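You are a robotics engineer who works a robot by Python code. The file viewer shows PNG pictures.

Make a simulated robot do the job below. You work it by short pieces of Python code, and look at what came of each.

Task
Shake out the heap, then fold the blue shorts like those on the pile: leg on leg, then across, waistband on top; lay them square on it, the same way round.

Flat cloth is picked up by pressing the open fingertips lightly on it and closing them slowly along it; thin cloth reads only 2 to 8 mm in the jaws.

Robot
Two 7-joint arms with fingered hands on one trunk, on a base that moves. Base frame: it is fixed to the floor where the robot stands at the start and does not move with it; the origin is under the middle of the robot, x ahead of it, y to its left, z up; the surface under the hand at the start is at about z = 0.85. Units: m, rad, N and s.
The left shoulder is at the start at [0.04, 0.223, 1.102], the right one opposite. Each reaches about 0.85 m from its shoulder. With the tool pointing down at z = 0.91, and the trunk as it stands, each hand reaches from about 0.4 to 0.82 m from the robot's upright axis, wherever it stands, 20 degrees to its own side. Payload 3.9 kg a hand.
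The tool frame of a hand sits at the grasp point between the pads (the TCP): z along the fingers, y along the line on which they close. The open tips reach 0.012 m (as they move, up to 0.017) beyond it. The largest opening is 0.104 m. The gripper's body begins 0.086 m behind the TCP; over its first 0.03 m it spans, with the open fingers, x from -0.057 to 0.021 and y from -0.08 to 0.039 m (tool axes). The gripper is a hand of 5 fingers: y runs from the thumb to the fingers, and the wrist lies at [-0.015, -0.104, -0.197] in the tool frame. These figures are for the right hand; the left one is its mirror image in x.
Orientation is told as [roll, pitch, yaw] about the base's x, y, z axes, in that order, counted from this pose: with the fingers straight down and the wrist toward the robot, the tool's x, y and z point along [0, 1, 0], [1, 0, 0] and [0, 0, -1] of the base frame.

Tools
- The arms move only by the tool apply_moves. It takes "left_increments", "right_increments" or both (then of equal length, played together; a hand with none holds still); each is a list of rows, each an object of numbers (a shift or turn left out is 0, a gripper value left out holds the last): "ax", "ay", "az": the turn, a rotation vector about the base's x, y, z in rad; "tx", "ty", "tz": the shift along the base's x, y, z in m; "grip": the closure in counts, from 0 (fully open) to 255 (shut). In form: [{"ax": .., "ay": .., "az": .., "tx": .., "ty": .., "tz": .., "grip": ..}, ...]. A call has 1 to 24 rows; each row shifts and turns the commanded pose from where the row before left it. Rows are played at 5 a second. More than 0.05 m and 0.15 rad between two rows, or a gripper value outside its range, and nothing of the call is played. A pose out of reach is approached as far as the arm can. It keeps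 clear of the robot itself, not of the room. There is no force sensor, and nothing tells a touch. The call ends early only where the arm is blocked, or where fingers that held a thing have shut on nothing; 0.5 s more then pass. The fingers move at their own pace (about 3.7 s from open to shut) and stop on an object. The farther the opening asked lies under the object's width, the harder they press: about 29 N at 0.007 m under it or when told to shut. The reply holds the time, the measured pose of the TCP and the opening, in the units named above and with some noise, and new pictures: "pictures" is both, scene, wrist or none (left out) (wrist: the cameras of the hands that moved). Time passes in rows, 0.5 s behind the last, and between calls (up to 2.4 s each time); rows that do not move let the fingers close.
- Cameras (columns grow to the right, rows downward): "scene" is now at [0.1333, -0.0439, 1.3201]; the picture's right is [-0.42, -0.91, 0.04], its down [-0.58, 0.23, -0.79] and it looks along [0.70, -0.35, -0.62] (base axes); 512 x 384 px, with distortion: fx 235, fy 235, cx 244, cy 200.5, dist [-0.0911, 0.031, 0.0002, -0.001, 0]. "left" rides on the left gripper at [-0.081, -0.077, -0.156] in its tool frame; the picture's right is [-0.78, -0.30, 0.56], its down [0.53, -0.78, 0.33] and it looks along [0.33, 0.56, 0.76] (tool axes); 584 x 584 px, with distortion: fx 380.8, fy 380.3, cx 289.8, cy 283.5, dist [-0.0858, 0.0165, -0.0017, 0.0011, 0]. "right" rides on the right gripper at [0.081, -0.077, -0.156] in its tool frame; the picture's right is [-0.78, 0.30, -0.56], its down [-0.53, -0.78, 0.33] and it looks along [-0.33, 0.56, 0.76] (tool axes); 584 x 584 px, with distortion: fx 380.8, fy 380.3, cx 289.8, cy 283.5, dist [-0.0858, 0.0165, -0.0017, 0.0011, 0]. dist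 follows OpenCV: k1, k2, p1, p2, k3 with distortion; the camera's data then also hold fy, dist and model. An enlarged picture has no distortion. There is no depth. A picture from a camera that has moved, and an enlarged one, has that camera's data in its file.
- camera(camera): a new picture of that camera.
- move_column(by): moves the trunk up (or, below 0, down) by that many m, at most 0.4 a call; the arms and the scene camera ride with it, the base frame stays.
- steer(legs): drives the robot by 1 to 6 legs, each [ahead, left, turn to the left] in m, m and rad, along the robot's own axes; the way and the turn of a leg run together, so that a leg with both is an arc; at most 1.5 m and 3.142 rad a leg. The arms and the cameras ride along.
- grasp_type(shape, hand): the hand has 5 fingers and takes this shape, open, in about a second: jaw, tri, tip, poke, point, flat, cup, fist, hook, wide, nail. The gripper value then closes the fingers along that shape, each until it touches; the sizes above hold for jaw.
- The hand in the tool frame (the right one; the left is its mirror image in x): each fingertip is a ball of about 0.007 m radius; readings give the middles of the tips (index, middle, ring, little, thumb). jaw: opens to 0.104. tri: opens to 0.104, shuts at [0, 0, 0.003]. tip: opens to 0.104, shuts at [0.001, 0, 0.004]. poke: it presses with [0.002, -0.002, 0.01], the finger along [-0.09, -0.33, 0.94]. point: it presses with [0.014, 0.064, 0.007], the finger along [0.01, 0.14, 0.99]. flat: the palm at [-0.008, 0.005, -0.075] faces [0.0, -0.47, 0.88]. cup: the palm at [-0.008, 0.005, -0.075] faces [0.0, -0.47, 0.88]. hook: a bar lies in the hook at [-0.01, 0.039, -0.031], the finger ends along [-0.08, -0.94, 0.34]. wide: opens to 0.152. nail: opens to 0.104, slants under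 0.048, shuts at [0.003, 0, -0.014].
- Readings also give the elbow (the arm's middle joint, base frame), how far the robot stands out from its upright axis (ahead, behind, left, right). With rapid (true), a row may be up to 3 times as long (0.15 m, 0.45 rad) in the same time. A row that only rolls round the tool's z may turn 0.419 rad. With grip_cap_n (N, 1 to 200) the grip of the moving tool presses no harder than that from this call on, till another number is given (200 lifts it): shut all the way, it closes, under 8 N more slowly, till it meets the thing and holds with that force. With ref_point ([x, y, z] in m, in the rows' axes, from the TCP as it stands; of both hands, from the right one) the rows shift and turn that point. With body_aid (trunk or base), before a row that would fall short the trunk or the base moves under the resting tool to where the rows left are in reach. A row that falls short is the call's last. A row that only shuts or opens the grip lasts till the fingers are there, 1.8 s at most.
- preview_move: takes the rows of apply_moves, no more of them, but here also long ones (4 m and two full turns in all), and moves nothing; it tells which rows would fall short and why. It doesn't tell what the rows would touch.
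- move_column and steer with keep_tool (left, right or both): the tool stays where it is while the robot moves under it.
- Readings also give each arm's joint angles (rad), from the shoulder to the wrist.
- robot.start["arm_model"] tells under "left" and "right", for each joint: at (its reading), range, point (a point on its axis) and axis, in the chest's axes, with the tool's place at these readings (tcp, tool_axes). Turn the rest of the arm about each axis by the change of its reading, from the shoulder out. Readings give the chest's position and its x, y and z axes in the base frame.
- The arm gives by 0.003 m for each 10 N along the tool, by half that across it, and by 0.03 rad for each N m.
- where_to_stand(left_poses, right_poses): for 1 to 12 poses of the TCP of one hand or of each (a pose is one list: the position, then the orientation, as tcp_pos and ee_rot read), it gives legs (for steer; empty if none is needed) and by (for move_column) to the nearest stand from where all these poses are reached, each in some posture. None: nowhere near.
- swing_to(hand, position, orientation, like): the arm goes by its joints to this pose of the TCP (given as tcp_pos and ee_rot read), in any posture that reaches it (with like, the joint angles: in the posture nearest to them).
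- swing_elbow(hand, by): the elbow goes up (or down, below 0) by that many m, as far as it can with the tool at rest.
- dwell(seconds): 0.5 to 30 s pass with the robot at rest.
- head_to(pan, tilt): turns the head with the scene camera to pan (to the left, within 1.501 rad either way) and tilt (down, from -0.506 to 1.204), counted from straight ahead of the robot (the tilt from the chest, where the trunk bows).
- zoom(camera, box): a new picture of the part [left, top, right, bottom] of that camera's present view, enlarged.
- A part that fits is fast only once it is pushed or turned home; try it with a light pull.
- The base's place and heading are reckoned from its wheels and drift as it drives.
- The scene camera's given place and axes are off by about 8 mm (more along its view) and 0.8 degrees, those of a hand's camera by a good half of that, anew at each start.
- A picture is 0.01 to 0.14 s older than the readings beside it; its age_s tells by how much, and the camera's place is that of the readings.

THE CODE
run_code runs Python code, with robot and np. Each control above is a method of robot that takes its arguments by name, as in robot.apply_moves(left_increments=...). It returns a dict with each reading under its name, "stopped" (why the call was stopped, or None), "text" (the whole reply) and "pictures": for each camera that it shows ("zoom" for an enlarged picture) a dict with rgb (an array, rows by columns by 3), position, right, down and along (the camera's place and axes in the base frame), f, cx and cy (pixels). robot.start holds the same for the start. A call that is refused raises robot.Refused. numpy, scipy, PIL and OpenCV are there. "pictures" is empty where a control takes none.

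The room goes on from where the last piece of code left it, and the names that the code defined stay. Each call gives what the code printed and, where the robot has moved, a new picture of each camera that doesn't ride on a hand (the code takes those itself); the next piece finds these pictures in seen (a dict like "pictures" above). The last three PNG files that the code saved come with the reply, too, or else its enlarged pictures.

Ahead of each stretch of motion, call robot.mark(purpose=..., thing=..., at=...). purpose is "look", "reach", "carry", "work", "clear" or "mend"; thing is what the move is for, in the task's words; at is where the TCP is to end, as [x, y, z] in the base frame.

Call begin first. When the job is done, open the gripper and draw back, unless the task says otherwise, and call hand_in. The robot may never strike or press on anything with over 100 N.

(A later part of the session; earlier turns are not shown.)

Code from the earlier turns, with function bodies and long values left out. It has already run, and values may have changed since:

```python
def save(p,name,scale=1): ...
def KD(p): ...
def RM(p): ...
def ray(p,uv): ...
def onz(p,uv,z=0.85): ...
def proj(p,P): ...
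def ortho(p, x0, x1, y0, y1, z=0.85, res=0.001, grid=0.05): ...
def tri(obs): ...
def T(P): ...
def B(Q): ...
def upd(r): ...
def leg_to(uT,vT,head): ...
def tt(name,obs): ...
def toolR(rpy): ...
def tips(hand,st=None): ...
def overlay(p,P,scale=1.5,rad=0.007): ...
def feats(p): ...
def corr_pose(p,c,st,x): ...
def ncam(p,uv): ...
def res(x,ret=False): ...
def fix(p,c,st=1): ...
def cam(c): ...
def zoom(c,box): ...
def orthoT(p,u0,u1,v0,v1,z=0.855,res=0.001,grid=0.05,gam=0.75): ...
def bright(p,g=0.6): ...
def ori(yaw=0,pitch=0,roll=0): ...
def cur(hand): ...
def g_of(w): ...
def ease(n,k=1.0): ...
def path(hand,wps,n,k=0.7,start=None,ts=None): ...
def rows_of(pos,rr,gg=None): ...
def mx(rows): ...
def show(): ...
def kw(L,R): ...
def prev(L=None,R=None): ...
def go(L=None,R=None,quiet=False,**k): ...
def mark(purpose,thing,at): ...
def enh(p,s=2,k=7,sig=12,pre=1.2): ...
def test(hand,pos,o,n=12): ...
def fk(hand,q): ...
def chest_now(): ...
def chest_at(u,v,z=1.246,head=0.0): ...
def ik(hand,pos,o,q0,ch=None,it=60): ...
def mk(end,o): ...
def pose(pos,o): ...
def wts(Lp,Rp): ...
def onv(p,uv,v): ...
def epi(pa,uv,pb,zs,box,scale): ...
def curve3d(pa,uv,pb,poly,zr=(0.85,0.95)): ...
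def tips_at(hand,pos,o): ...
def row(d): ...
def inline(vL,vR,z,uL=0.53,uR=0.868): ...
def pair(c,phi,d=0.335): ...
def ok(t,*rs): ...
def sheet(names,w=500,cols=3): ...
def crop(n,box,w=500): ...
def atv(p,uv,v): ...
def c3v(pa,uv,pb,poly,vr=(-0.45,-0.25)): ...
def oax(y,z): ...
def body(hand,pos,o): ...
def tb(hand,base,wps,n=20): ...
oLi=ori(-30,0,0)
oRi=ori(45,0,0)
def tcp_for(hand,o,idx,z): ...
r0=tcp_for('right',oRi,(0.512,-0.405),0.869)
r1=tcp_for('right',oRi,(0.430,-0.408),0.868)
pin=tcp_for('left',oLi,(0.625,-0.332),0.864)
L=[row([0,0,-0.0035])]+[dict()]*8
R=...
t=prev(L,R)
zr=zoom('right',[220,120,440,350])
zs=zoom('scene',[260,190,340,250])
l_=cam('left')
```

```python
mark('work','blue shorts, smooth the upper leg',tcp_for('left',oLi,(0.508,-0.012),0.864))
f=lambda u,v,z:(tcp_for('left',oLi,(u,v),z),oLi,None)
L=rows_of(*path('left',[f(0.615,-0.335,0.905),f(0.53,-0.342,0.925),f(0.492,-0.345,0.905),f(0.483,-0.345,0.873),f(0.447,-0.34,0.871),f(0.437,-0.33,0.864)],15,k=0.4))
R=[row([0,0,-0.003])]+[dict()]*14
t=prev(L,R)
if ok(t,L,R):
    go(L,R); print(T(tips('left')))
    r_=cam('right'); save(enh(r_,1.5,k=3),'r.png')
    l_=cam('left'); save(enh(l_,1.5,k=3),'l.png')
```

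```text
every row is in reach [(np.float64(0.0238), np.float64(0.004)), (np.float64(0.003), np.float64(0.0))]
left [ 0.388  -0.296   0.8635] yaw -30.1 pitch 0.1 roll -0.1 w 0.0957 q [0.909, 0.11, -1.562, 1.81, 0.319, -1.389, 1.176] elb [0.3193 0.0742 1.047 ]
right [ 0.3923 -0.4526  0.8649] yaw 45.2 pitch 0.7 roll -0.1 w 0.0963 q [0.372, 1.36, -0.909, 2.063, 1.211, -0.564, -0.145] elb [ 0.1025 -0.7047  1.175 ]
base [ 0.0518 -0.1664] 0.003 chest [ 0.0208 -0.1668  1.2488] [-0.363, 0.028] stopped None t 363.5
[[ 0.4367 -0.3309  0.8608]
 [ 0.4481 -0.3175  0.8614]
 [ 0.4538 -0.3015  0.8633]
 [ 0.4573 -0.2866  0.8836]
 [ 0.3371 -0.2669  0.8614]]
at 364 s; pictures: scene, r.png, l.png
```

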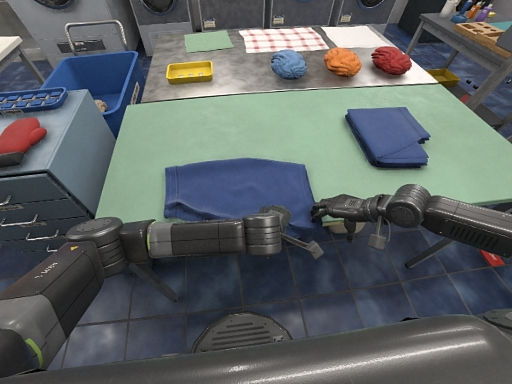

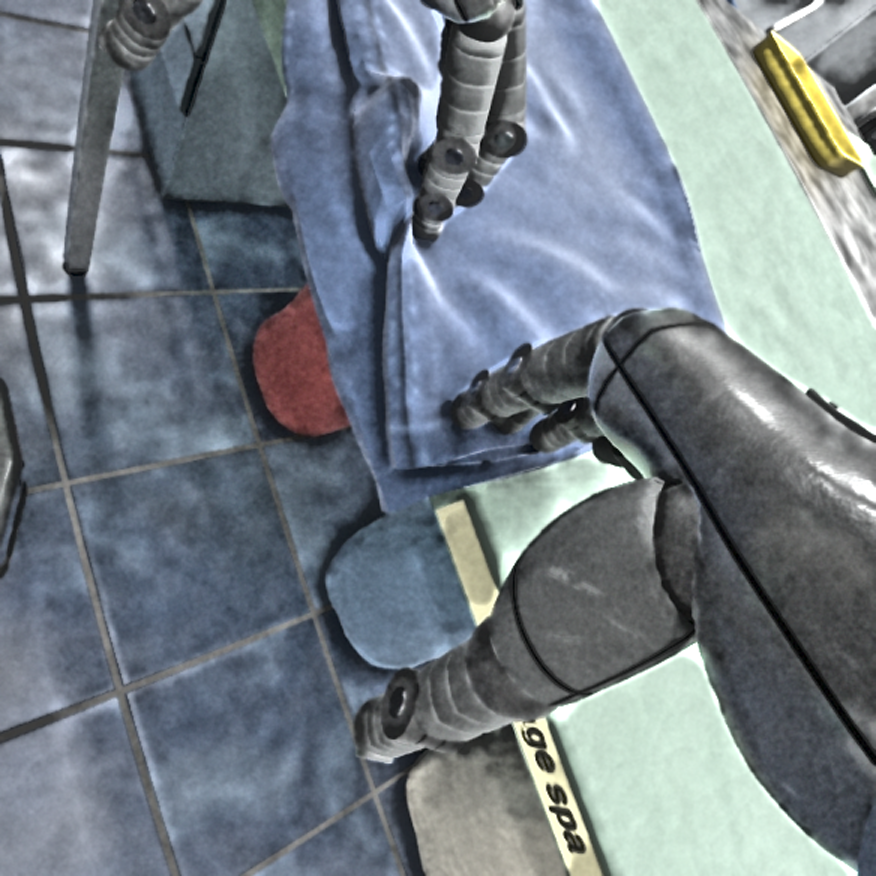

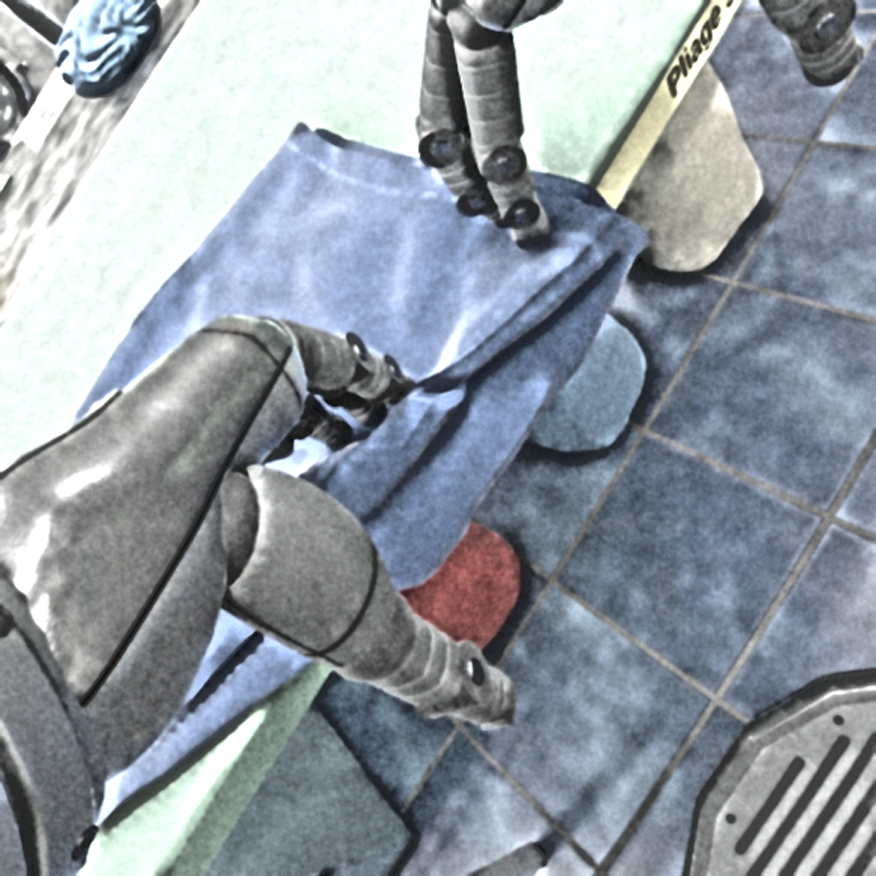

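```python
L=rows_of(*path('left',[f(0.429,-0.29,0.8625),f(0.432,-0.22,0.8625),f(0.452,-0.15,0.8625)],10,k=0.3))
t=prev(L,None)
if ok(t,L):
    go(L,None); print(T(tips('left')))
    r_=cam('right'); save(enh(r_,1.5,k=3),'r.png')
    z=zoom('scene',[145,130,360,260]); save(enh(z,2,k=3),'a.png')
```

```text
every row is in reach [(np.float64(0.0215), np.float64(0.001))]
left [ 0.4019 -0.1183  0.8654] yaw -31.0 pitch 0.6 roll -0.3 w 0.0951 q [0.934, 0.684, -1.555, 2.145, 0.379, -1.148, 1.077] elb [0.2754 0.25   1.09  ]
right [ 0.3906 -0.4519  0.8639] yaw 45.4 pitch 0.4 roll 0.0 w 0.0954 q [0.374, 1.358, -0.913, 2.061, 1.218, -0.567, -0.154] elb [ 0.1025 -0.7047  1.174 ]
base [ 0.0516 -0.1663] 0.003 chest [ 0.0196 -0.1661  1.2487] [-0.363, 0.028] stopped None t 369.2
[[ 0.4402 -0.1478  0.8612]
 [ 0.4571 -0.1387  0.8624]
 [ 0.4664 -0.1258  0.866 ]
 [ 0.4712 -0.1099  0.8859]
 [ 0.3513 -0.0891  0.8632]]
at 370 s; pictures: scene, r.png, a.png
```

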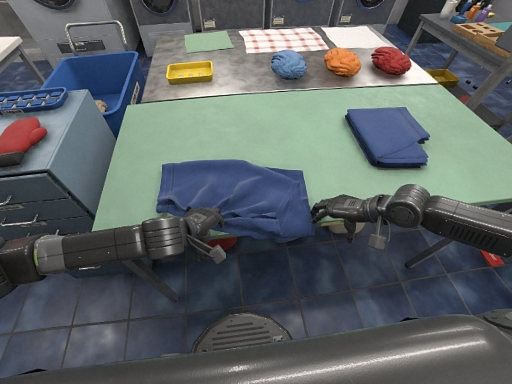

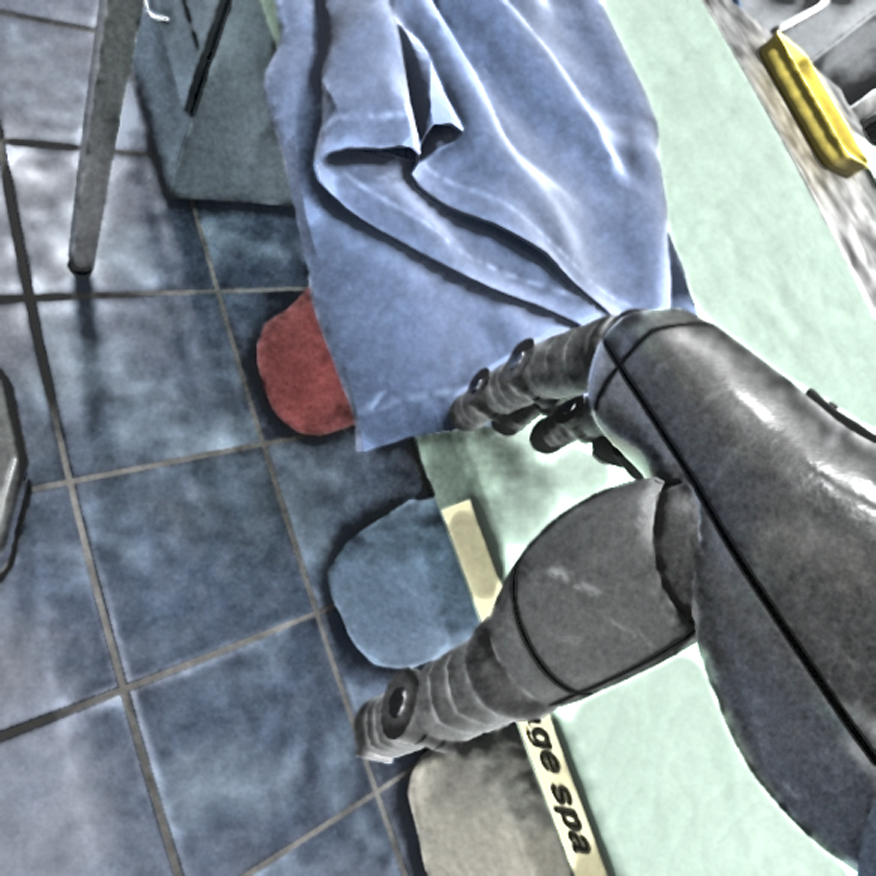

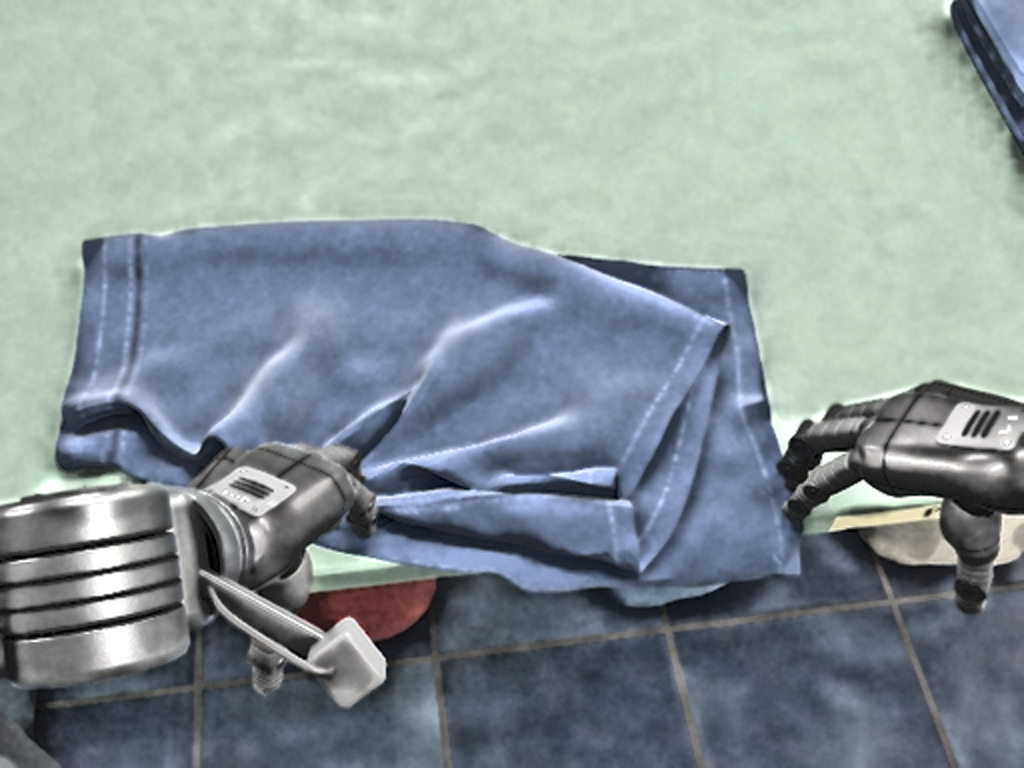

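```python
l_=cam('left'); save(enh(l_,1.5,k=3),'l.png')
zs=zoom('scene',[180,180,290,262]); save(enh(zs,2,k=3),'a.png')
zr=zoom('right',[150,0,420,270]); save(enh(zr,1.6,k=3),'r.png')
```

```text
at 374 s; pictures: l.png, a.png, r.png
```

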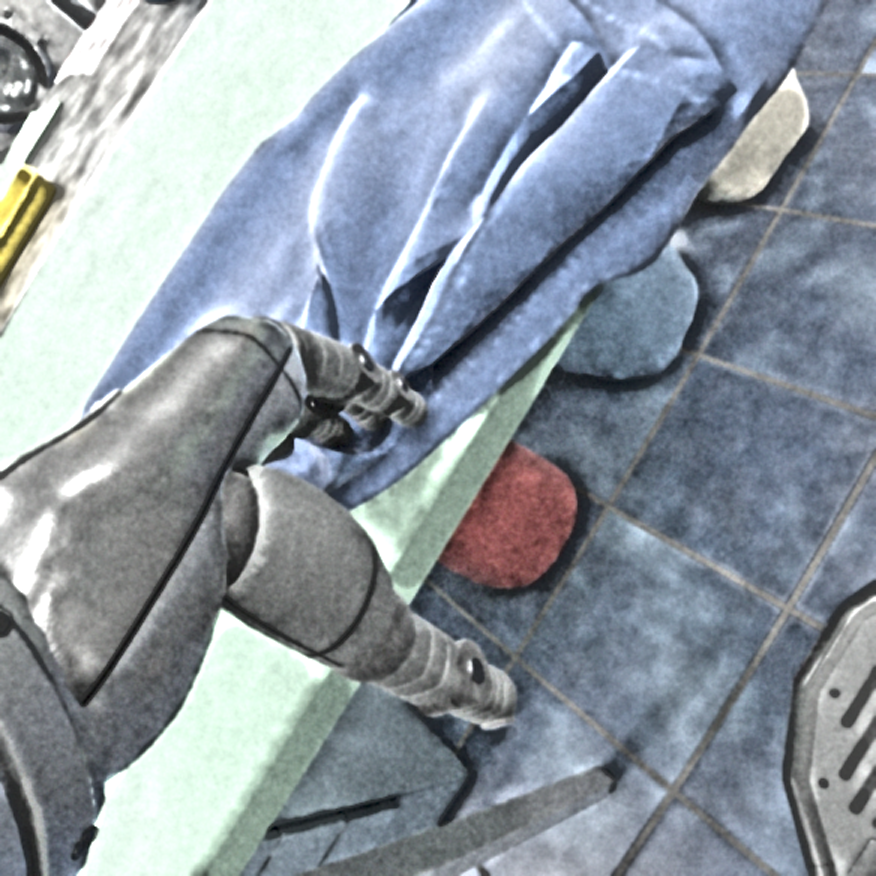

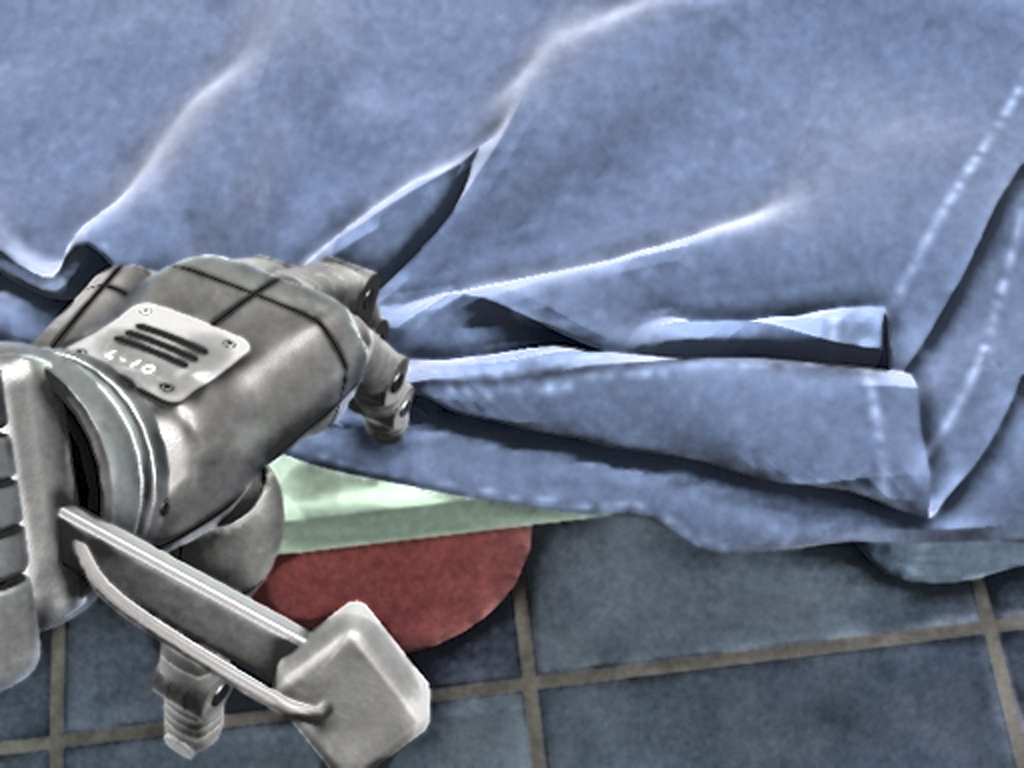

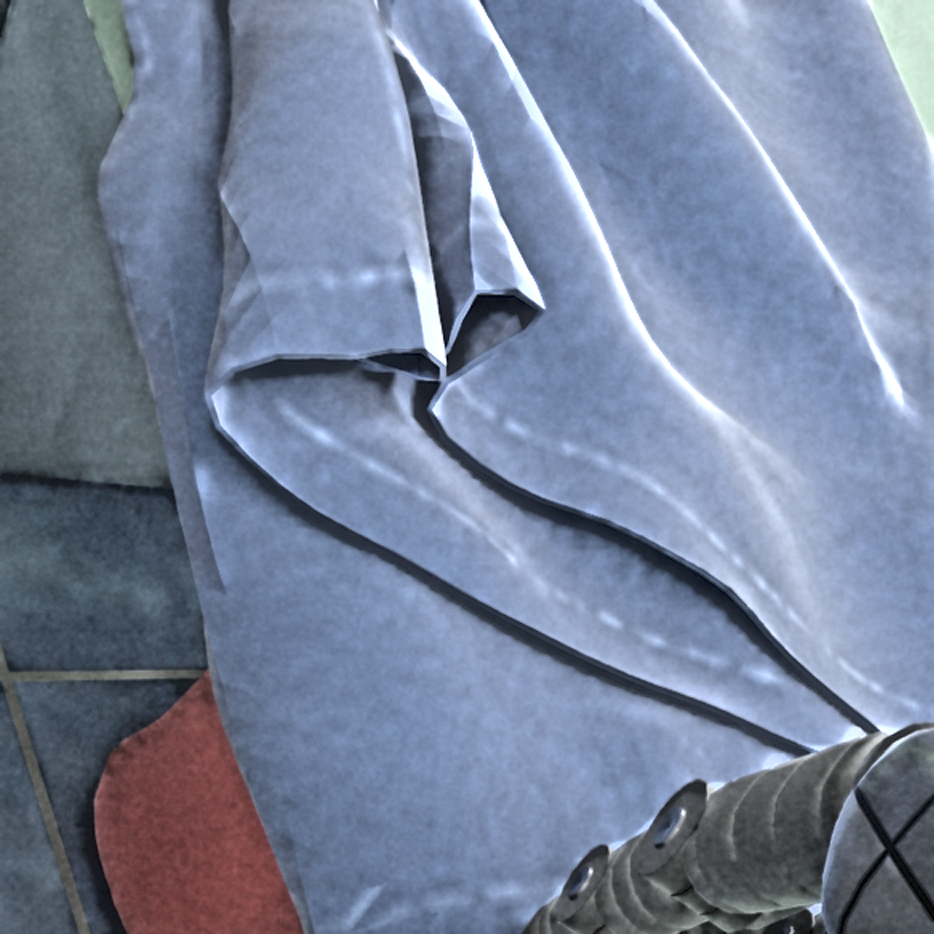

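```python
mark('mend','blue shorts, leg on leg',(0.44,-0.05,0.95))
pL,_=cur('left'); pR,_=cur('right')
L=rows_of(*path('left',[(pL+[0.003,-0.012,0.012],oLi,None),(pL+[0.005,-0.015,0.06],oLi,None)],5))
R=rows_of(*path('right',[(pR+[0.0,-0.005,0.065],oRi,None)],5))
t=prev(L,R)
if ok(t,L,R):
    go(L,R)
    l_=cam('left'); save(enh(l_,1.5,k=3),'l.png')
    r_=cam('right'); save(enh(r_,1.5,k=3),'r.png')
    z=zoom('scene',[145,130,360,260]); save(enh(z,2,k=3),'a.png')
```

```text
every row is in reach [(np.float64(0.0167), np.float64(0.011)), (np.float64(0.018), np.float64(0.003))]
left [ 0.4081 -0.1286  0.9189] yaw -29.0 pitch -1.6 roll 0.4 w 0.0966 q [1.047, 0.628, -1.491, 2.201, 0.546, -1.325, 1.087] elb [0.3017 0.234  1.111 ]
right [ 0.3928 -0.459   0.9261] yaw 44.8 pitch -0.3 roll -0.2 w 0.0981 q [0.447, 1.464, -0.84, 2.161, 1.339, -0.667, -0.133] elb [ 0.0939 -0.7127  1.211 ]
base [ 0.0517 -0.1664] 0.003 chest [ 0.0217 -0.1663  1.2491] [-0.363, 0.028] stopped None t 375.9
at 377 s; pictures: scene, l.png, r.png, a.png
```

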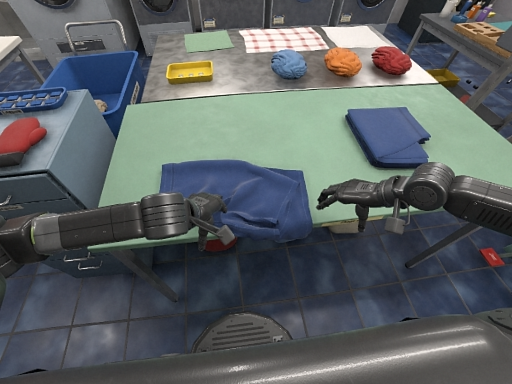

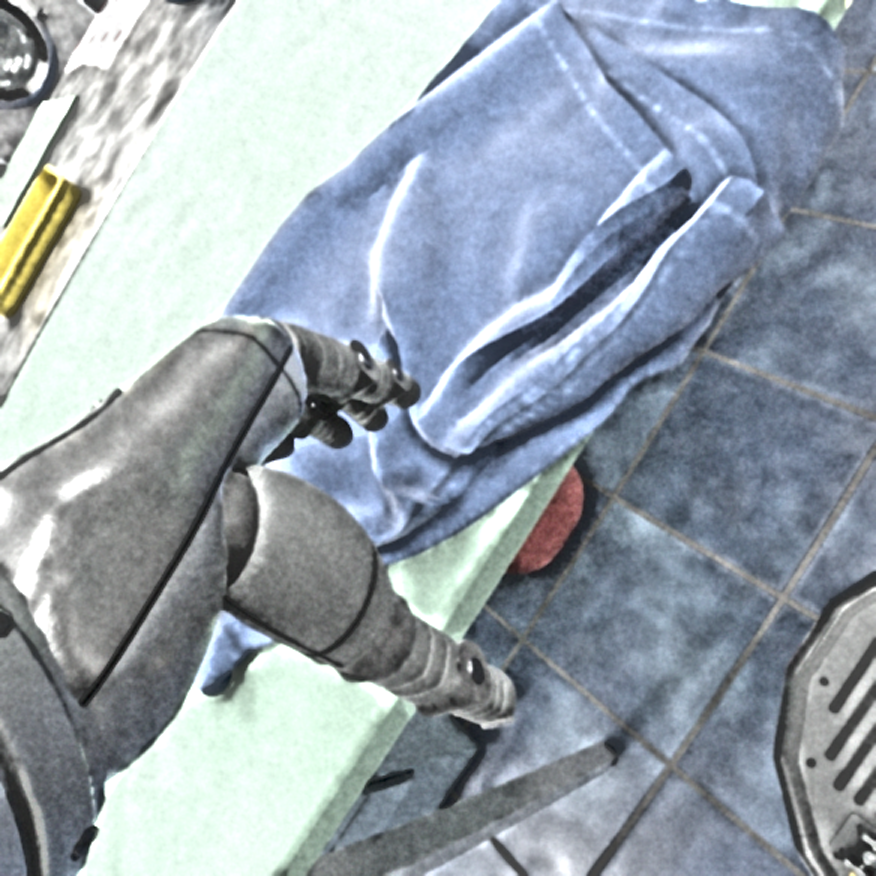

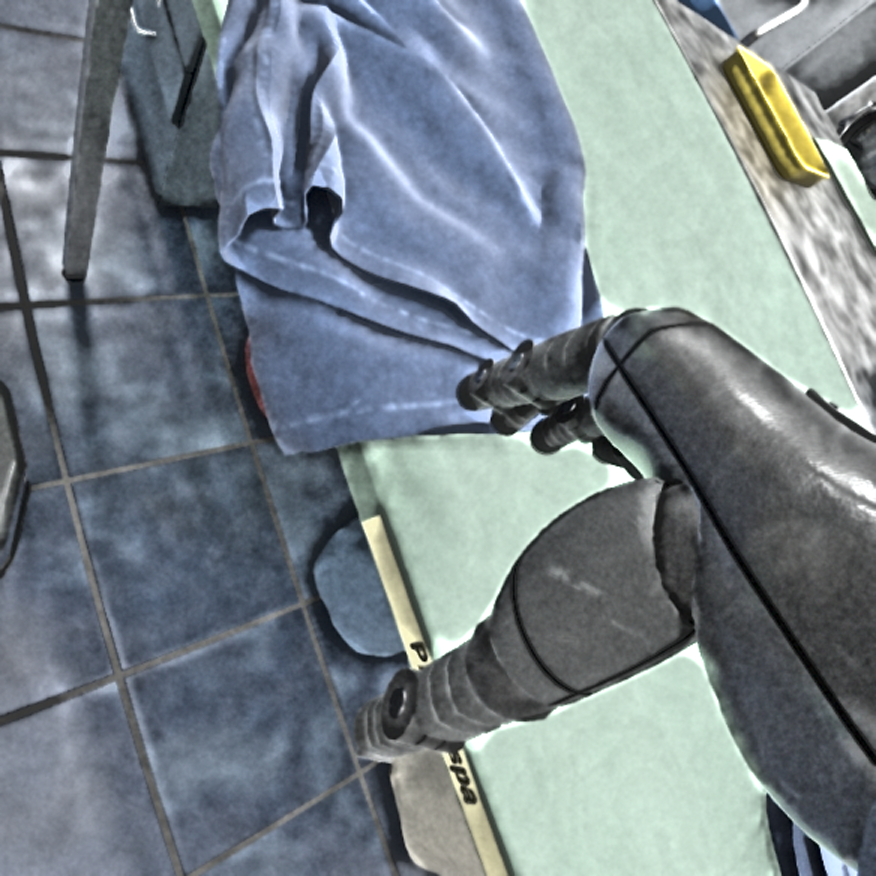

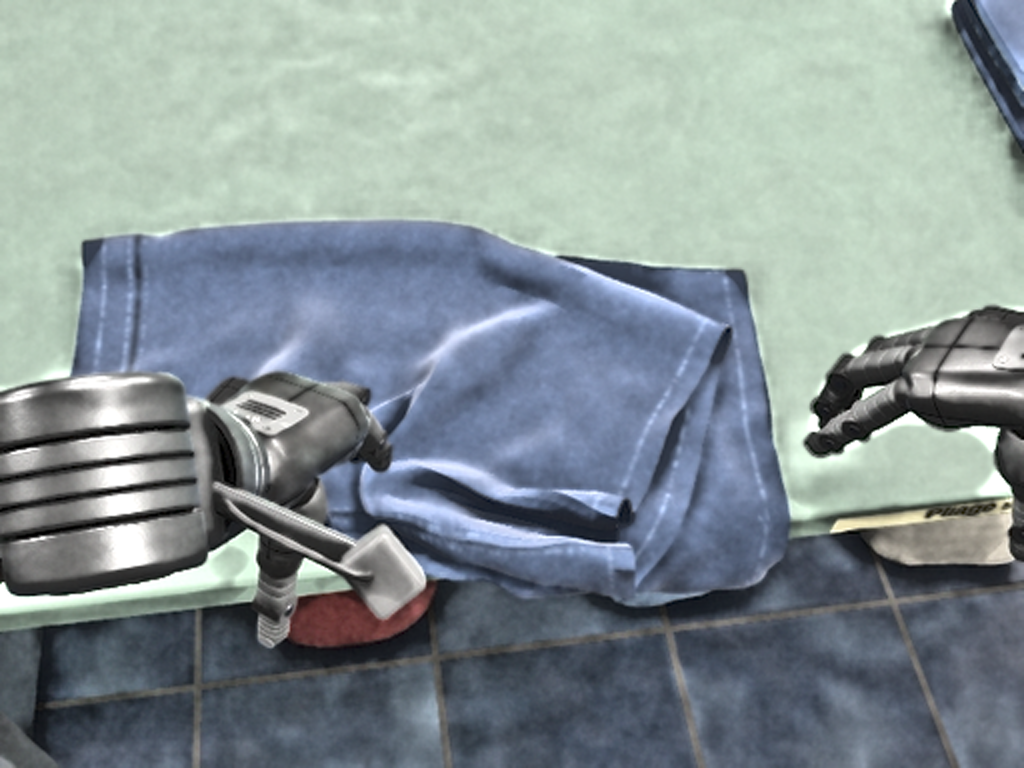

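```python
L=rows_of(*path('left',[((0.425,-0.05,0.945),ori(-15,20,0),None),((0.435,0.03,0.93),ori(0,42,0),g_of(0.03))],13,k=0.5))
R=rows_of(*path('right',[((0.41,-0.39,0.95),ori(22,12,0),None),((0.40,-0.325,0.945),ori(0,22,0),g_of(0.028))],13,k=0.5))
t=prev(L,R)
if ok(t,L,R):
    go(L,R)
    l_=cam('left'); save(enh(l_,1.5,k=3),'l.png')
    r_=cam('right'); save(enh(r_,1.5,k=3),'r.png')
    z=zoom('scene',[145,130,360,260]); save(enh(z,2,k=3),'a.png')
```

```text
every row is in reach [(np.float64(0.0159), np.float64(0.089)), (np.float64(0.0133), np.float64(0.086))]
left [0.4345 0.0305 0.9304] yaw 0.1 pitch 41.9 roll -0.3 w 0.0291 q [0.565, 1.033, -1.532, 2.309, -0.808, -1.347, 1.773] elb [0.1613 0.3298 1.094 ]
right [ 0.4001 -0.3243  0.9448] yaw -0.2 pitch 21.6 roll 0.0 w 0.0276 q [0.194, 0.794, -0.892, 2.499, -0.281, -1.449, 1.133] elb [ 0.1193 -0.6108  1.016 ]
base [ 0.0517 -0.1664] 0.003 chest [ 0.0207 -0.1645  1.2493] [-0.363, 0.028] stopped None t 383.3
at 383 s; pictures: scene, l.png, r.png, a.png
```

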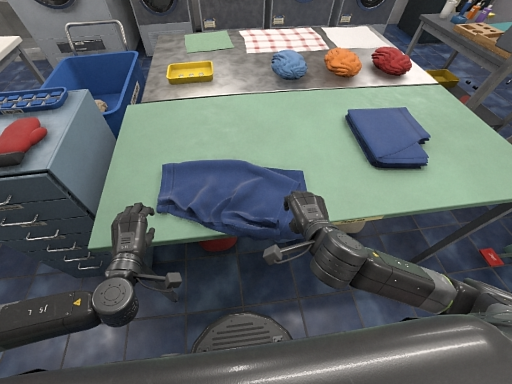

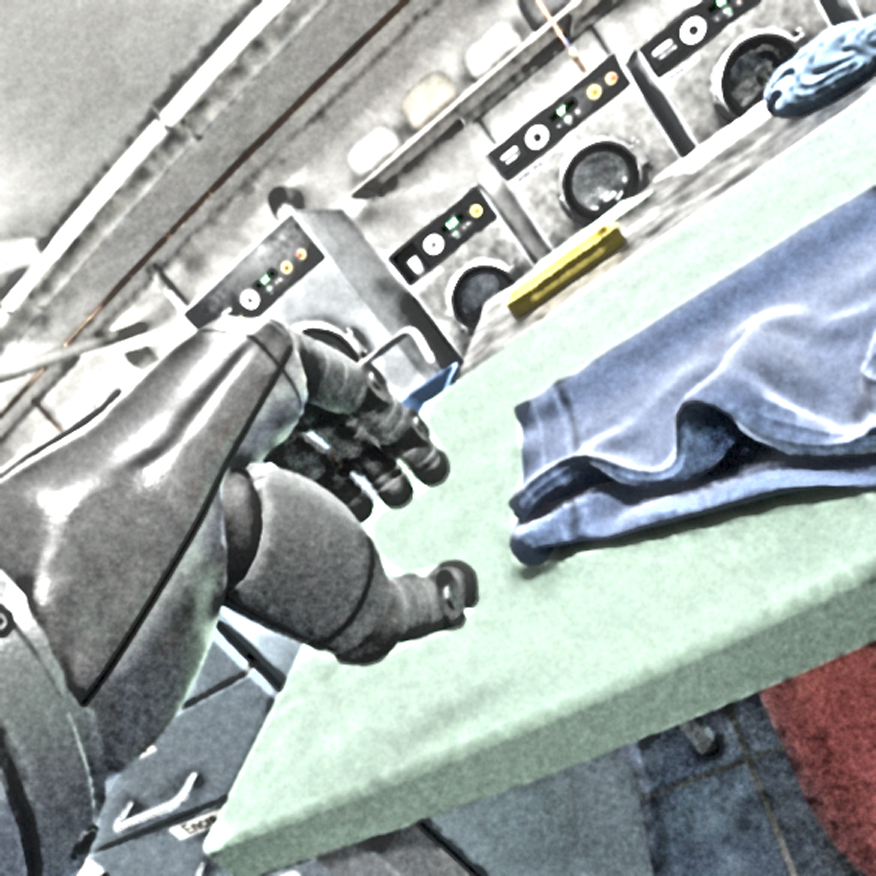

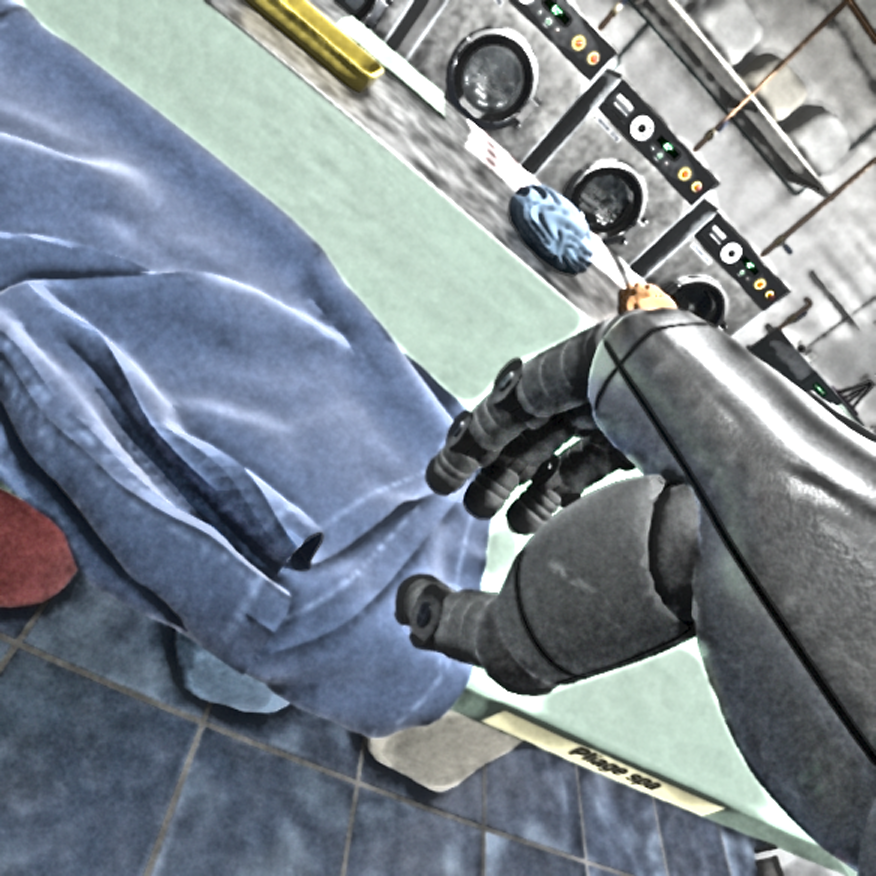

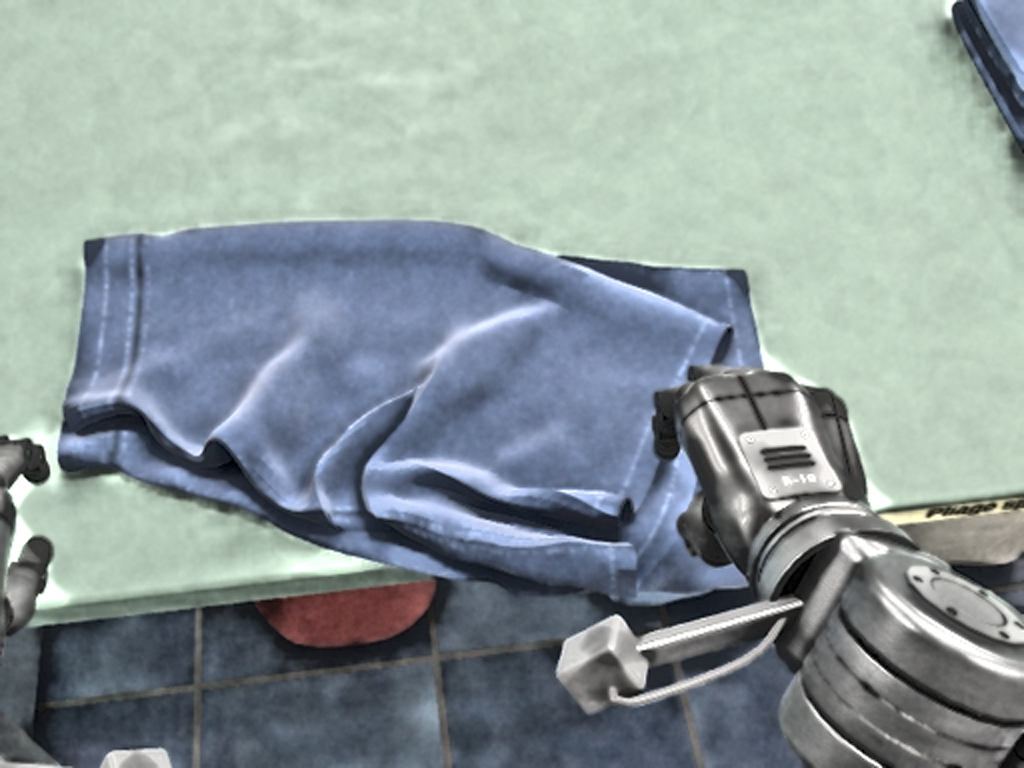

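```python
zr=zoom('right',[90,290,250,460]); save(enh(zr,1.6,k=3),'r.png')
zs=zoom('scene',[245,205,300,246]); save(enh(zs,1.8,k=3),'a.png')
```

```text
at 383 s; pictures: r.png, a.png
```

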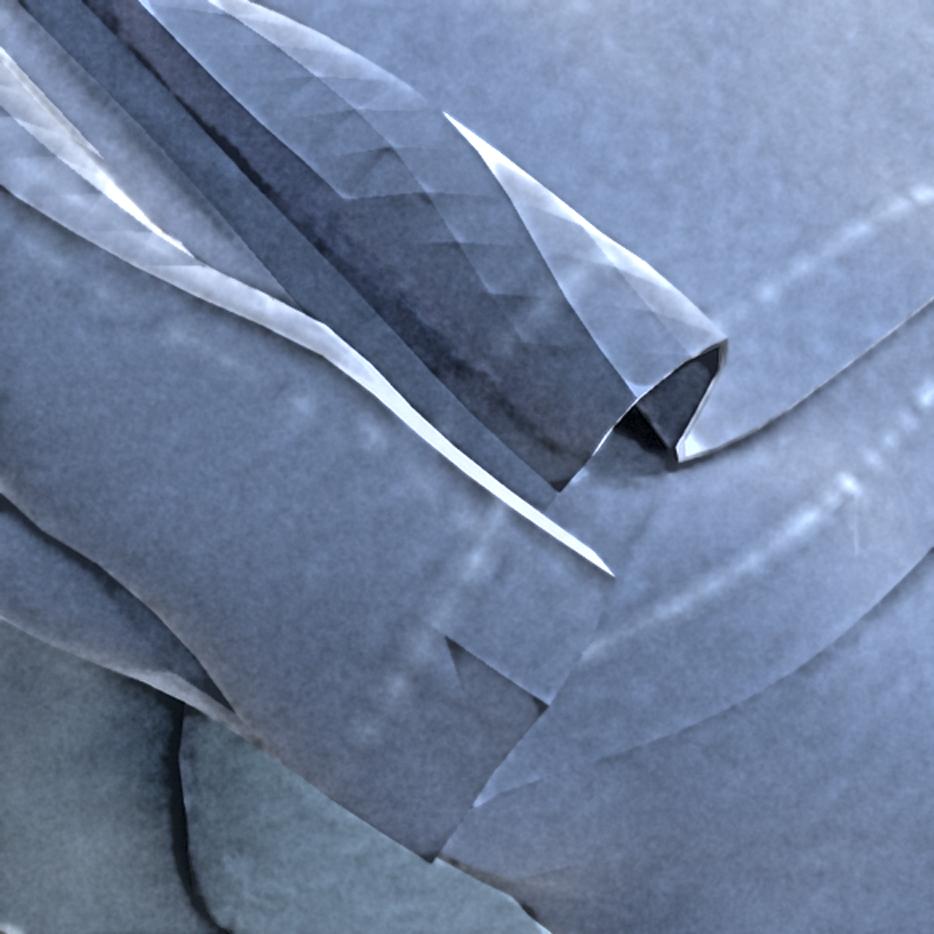

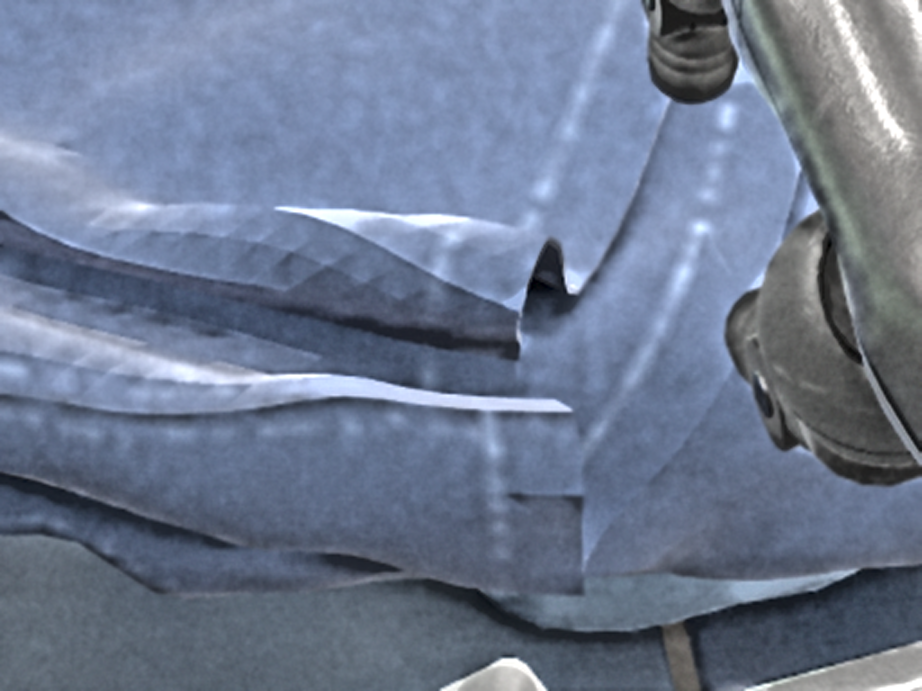

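```python
zl=zoom('left',[320,250,460,390]); save(enh(zl,1.6,k=3),'l.png')
zs2=zoom('scene',[150,182,205,223]); save(enh(zs2,1.8,k=3),'b.png')
```

```text
at 383 s; pictures: l.png, b.png
```

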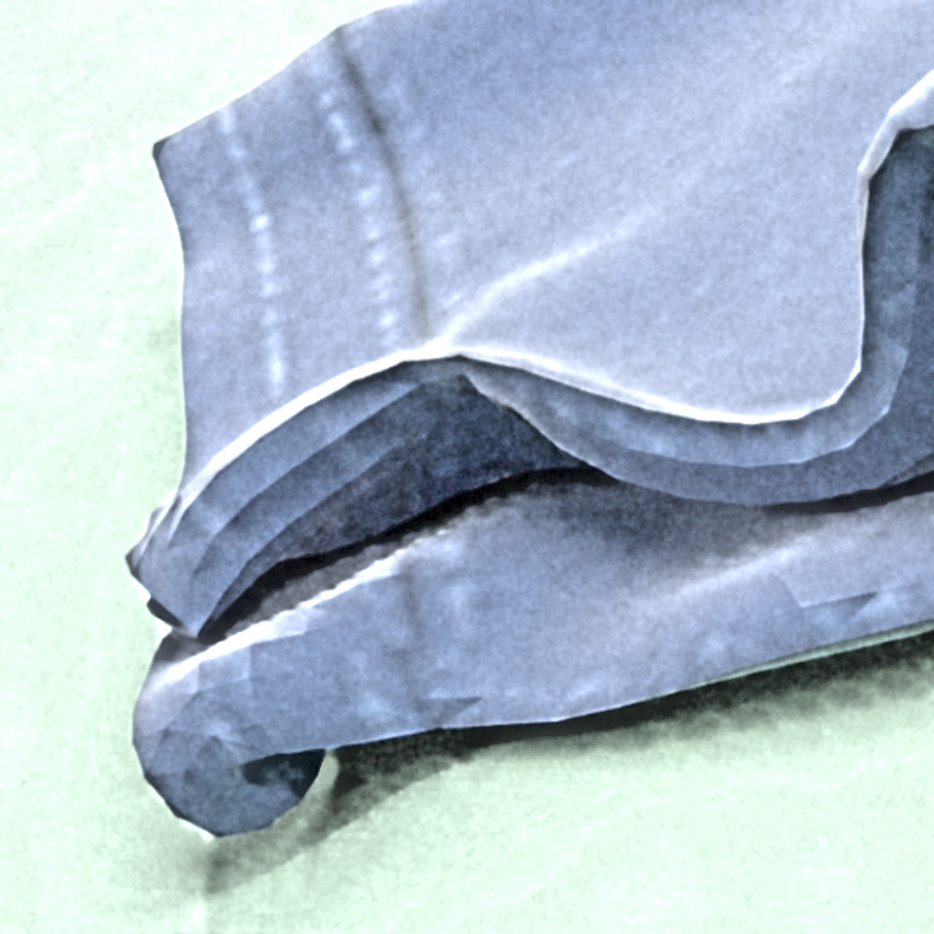

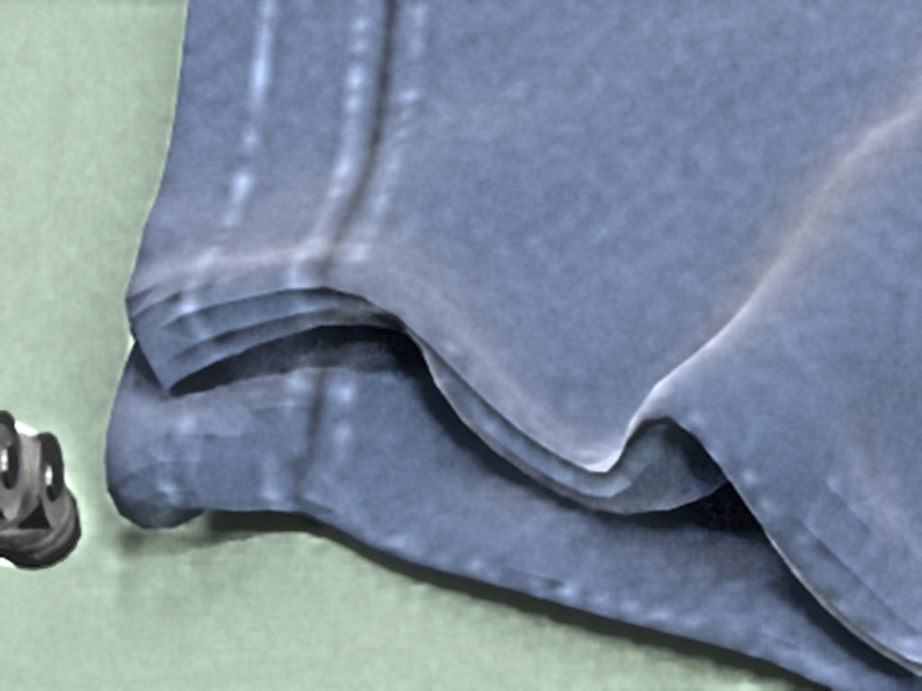

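```python
for n,a,b in [('fin tip',(614,576),(572,411)),('fin2',(325,330),(335,385)),('step',(548,705),(582,496)),('crest',(432,862),(582,594)),('valley',(560,490),(518,358)),('pleat',(725,345),(552,240)),('pleat2',(640,400),(520,312)),('pleat3',(680,460),(575,294))]:
    tt(n,[(zr,a,1.6),(zs,b,1.8)])
for n,a,b in [('w tip',(197,636),(172,390)),('w edge',(128,558),(127,298)),('w seam',(440,350),(325,287)),('w dip',(760,420),(600,470)),('w arch',(900,130),(655,418)),('low corner',(220,836),(160,527)),('low seam',(415,730),(303,510)),('low top',(405,560),(322,372))]:
    tt(n,[(zl,a,1.6),(zs2,b,1.8)])
```

```text
fin tip [ 0.3953 -0.3012  0.8882] [0.0009 0.0009]
fin2 [ 0.407  -0.2654  0.8849] [0.0013 0.0013]
step [ 0.3814 -0.3     0.886 ] [0.0007 0.0007]
crest [ 0.3715 -0.2995  0.8708] [0.0004 0.0004]
valley [ 0.4169 -0.2993  0.8669] [0.001 0.001]
pleat [ 0.4249 -0.3038  0.8917] [0.001 0.001]
pleat2 [ 0.4113 -0.2958  0.8936] [0.0012 0.0012]
pleat3 [ 0.4259 -0.3107  0.8699] [0.0011 0.0011]
w tip [0.527  0.0307 0.871 ] [0.0004 0.0004]
w edge [0.5445 0.0378 0.8765] [0.0002 0.0002]
w seam [ 0.5362 -0.0053  0.8839] [0.0054 0.0054]
w dip [ 0.5004 -0.0421  0.8726] [0.0046 0.0046]
w arch [ 0.4923 -0.0621  0.8968] [0.0009 0.0009]
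low corner [0.5059 0.0355 0.8587] [0.0011 0.0011]
low seam [0.5069 0.0104 0.8581] [0.001 0.001]
low top [0.5331 0.0065 0.8633] [0.0004 0.0004]
at 383 s; pictures: none, as the robot has not moved
```

```python
mark('mend','blue shorts, upper half by its side seam',(0.387,-0.282,0.879))
oL=ori(3,46,0); oR=ori(-18,10,0)
L=rows_of(*path('left',[((0.505,0.006,0.908),oL,None),((0.535,0.004,0.893),oL,None),((0.545,0.004,0.889),oL,None),((0.558,0.004,0.8885),oL,None)],10,k=0.6))
R=rows_of(*path('right',[((0.385,-0.284,0.925),oR,g_of(0.038)),((0.385,-0.282,0.90),oR,None),((0.387,-0.282,0.880),oR,None)],10,k=0.6,ts=[0.55,0.8,1]))
t=prev(L,R)
if ok(t,L,R):
    go(L,R); print(T(tips('left'))[[0,1,4]],T(tips('right'))[[0,1,4]])
    zl=zoom('left',[200,230,440,470]); save(enh(zl,1.6,k=3),'l.png')
    zr=zoom('right',[170,230,410,470]); save(enh(zr,1.6,k=3),'r.png')
```

```text
every row is in reach [(np.float64(0.0177), np.float64(0.021)), (np.float64(0.0137), np.float64(0.089))]
left [0.5587 0.0041 0.888 ] yaw 3.1 pitch 46.0 roll 0.0 w 0.0291 q [0.668, 0.744, -1.45, 1.838, -0.764, -1.21, 1.834] elb [0.2203 0.2647 1.051 ]
right [ 0.3874 -0.2824  0.8793] yaw -18.3 pitch 10.0 roll 0.0 w 0.0366 q [0.192, 0.436, -0.962, 2.269, -0.398, -1.775, 1.206] elb [ 0.1292 -0.511   0.954 ]
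base [ 0.0517 -0.1664] 0.003 chest [ 0.0213 -0.1643  1.2495] [-0.363, 0.028] stopped None t 385.9
[[ 0.5769 -0.0006  0.9011]
 [ 0.5767  0.0158  0.9012]
 [ 0.5448  0.0032  0.8699]] [[ 0.4141 -0.2854  0.8793]
 [ 0.4089 -0.3016  0.8803]
 [ 0.3627 -0.2739  0.8718]]
at 386 s; pictures: scene, l.png, r.png
```

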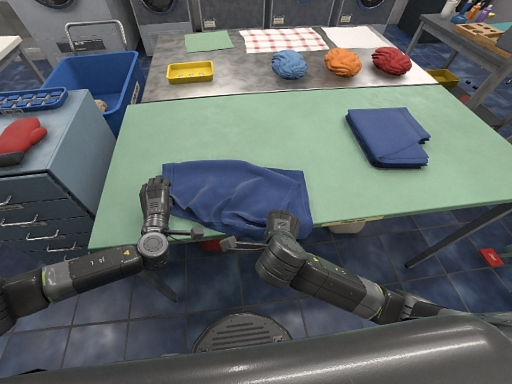

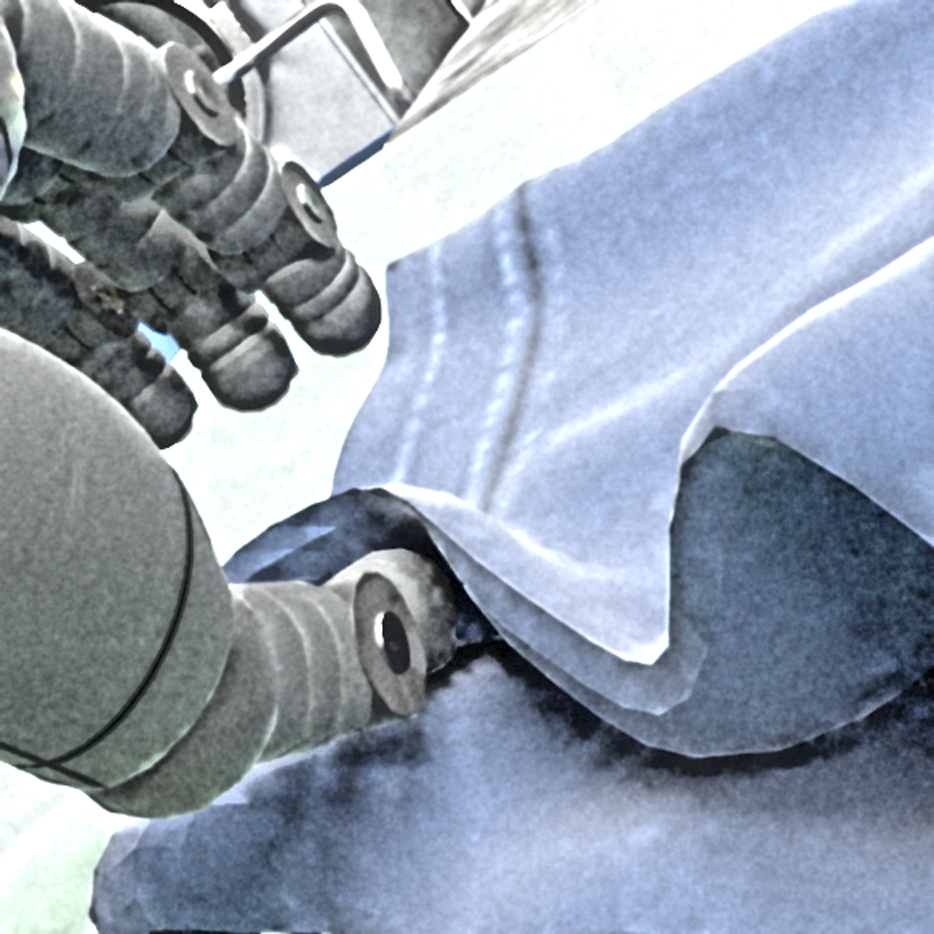

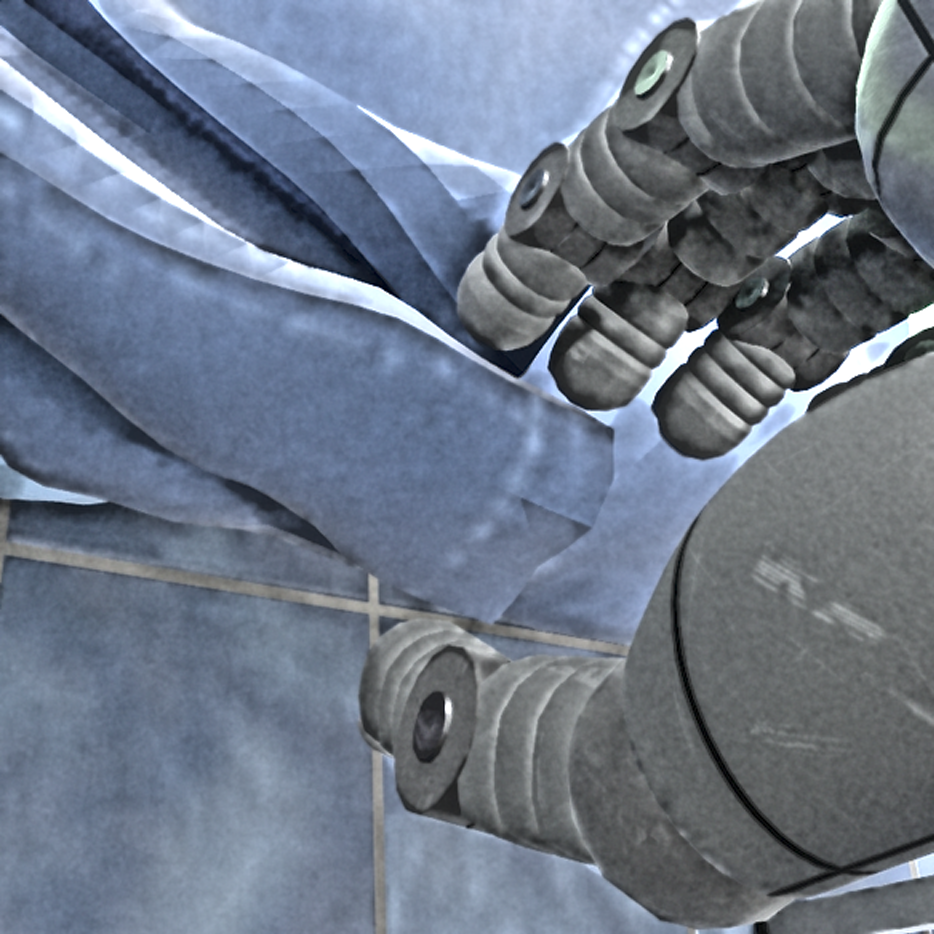

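```python
show()
pl=cam('left'); pr=cam('right'); pz=zoom('scene',[145,130,360,260])
save(pl['rgb'],'l.png',1.5); save(pr['rgb'],'r.png',1.5); save(pz['rgb'],'z.png',2)
```

```text
left [0.5587 0.0041 0.888 ] yaw 3.1 pitch 46.0 roll 0.0 w 0.0291 q [0.668, 0.744, -1.45, 1.838, -0.764, -1.21, 1.834] elb [0.2203 0.2647 1.051 ]
right [ 0.3874 -0.2824  0.8793] yaw -18.3 pitch 10.0 roll 0.0 w 0.0366 q [0.192, 0.436, -0.962, 2.269, -0.398, -1.775, 1.206] elb [ 0.1292 -0.511   0.954 ]
base [ 0.0517 -0.1664] 0.003 chest [ 0.0213 -0.1643  1.2495] [-0.363, 0.028] stopped None t 385.9
at 386 s; pictures: l.png, r.png, z.png
```

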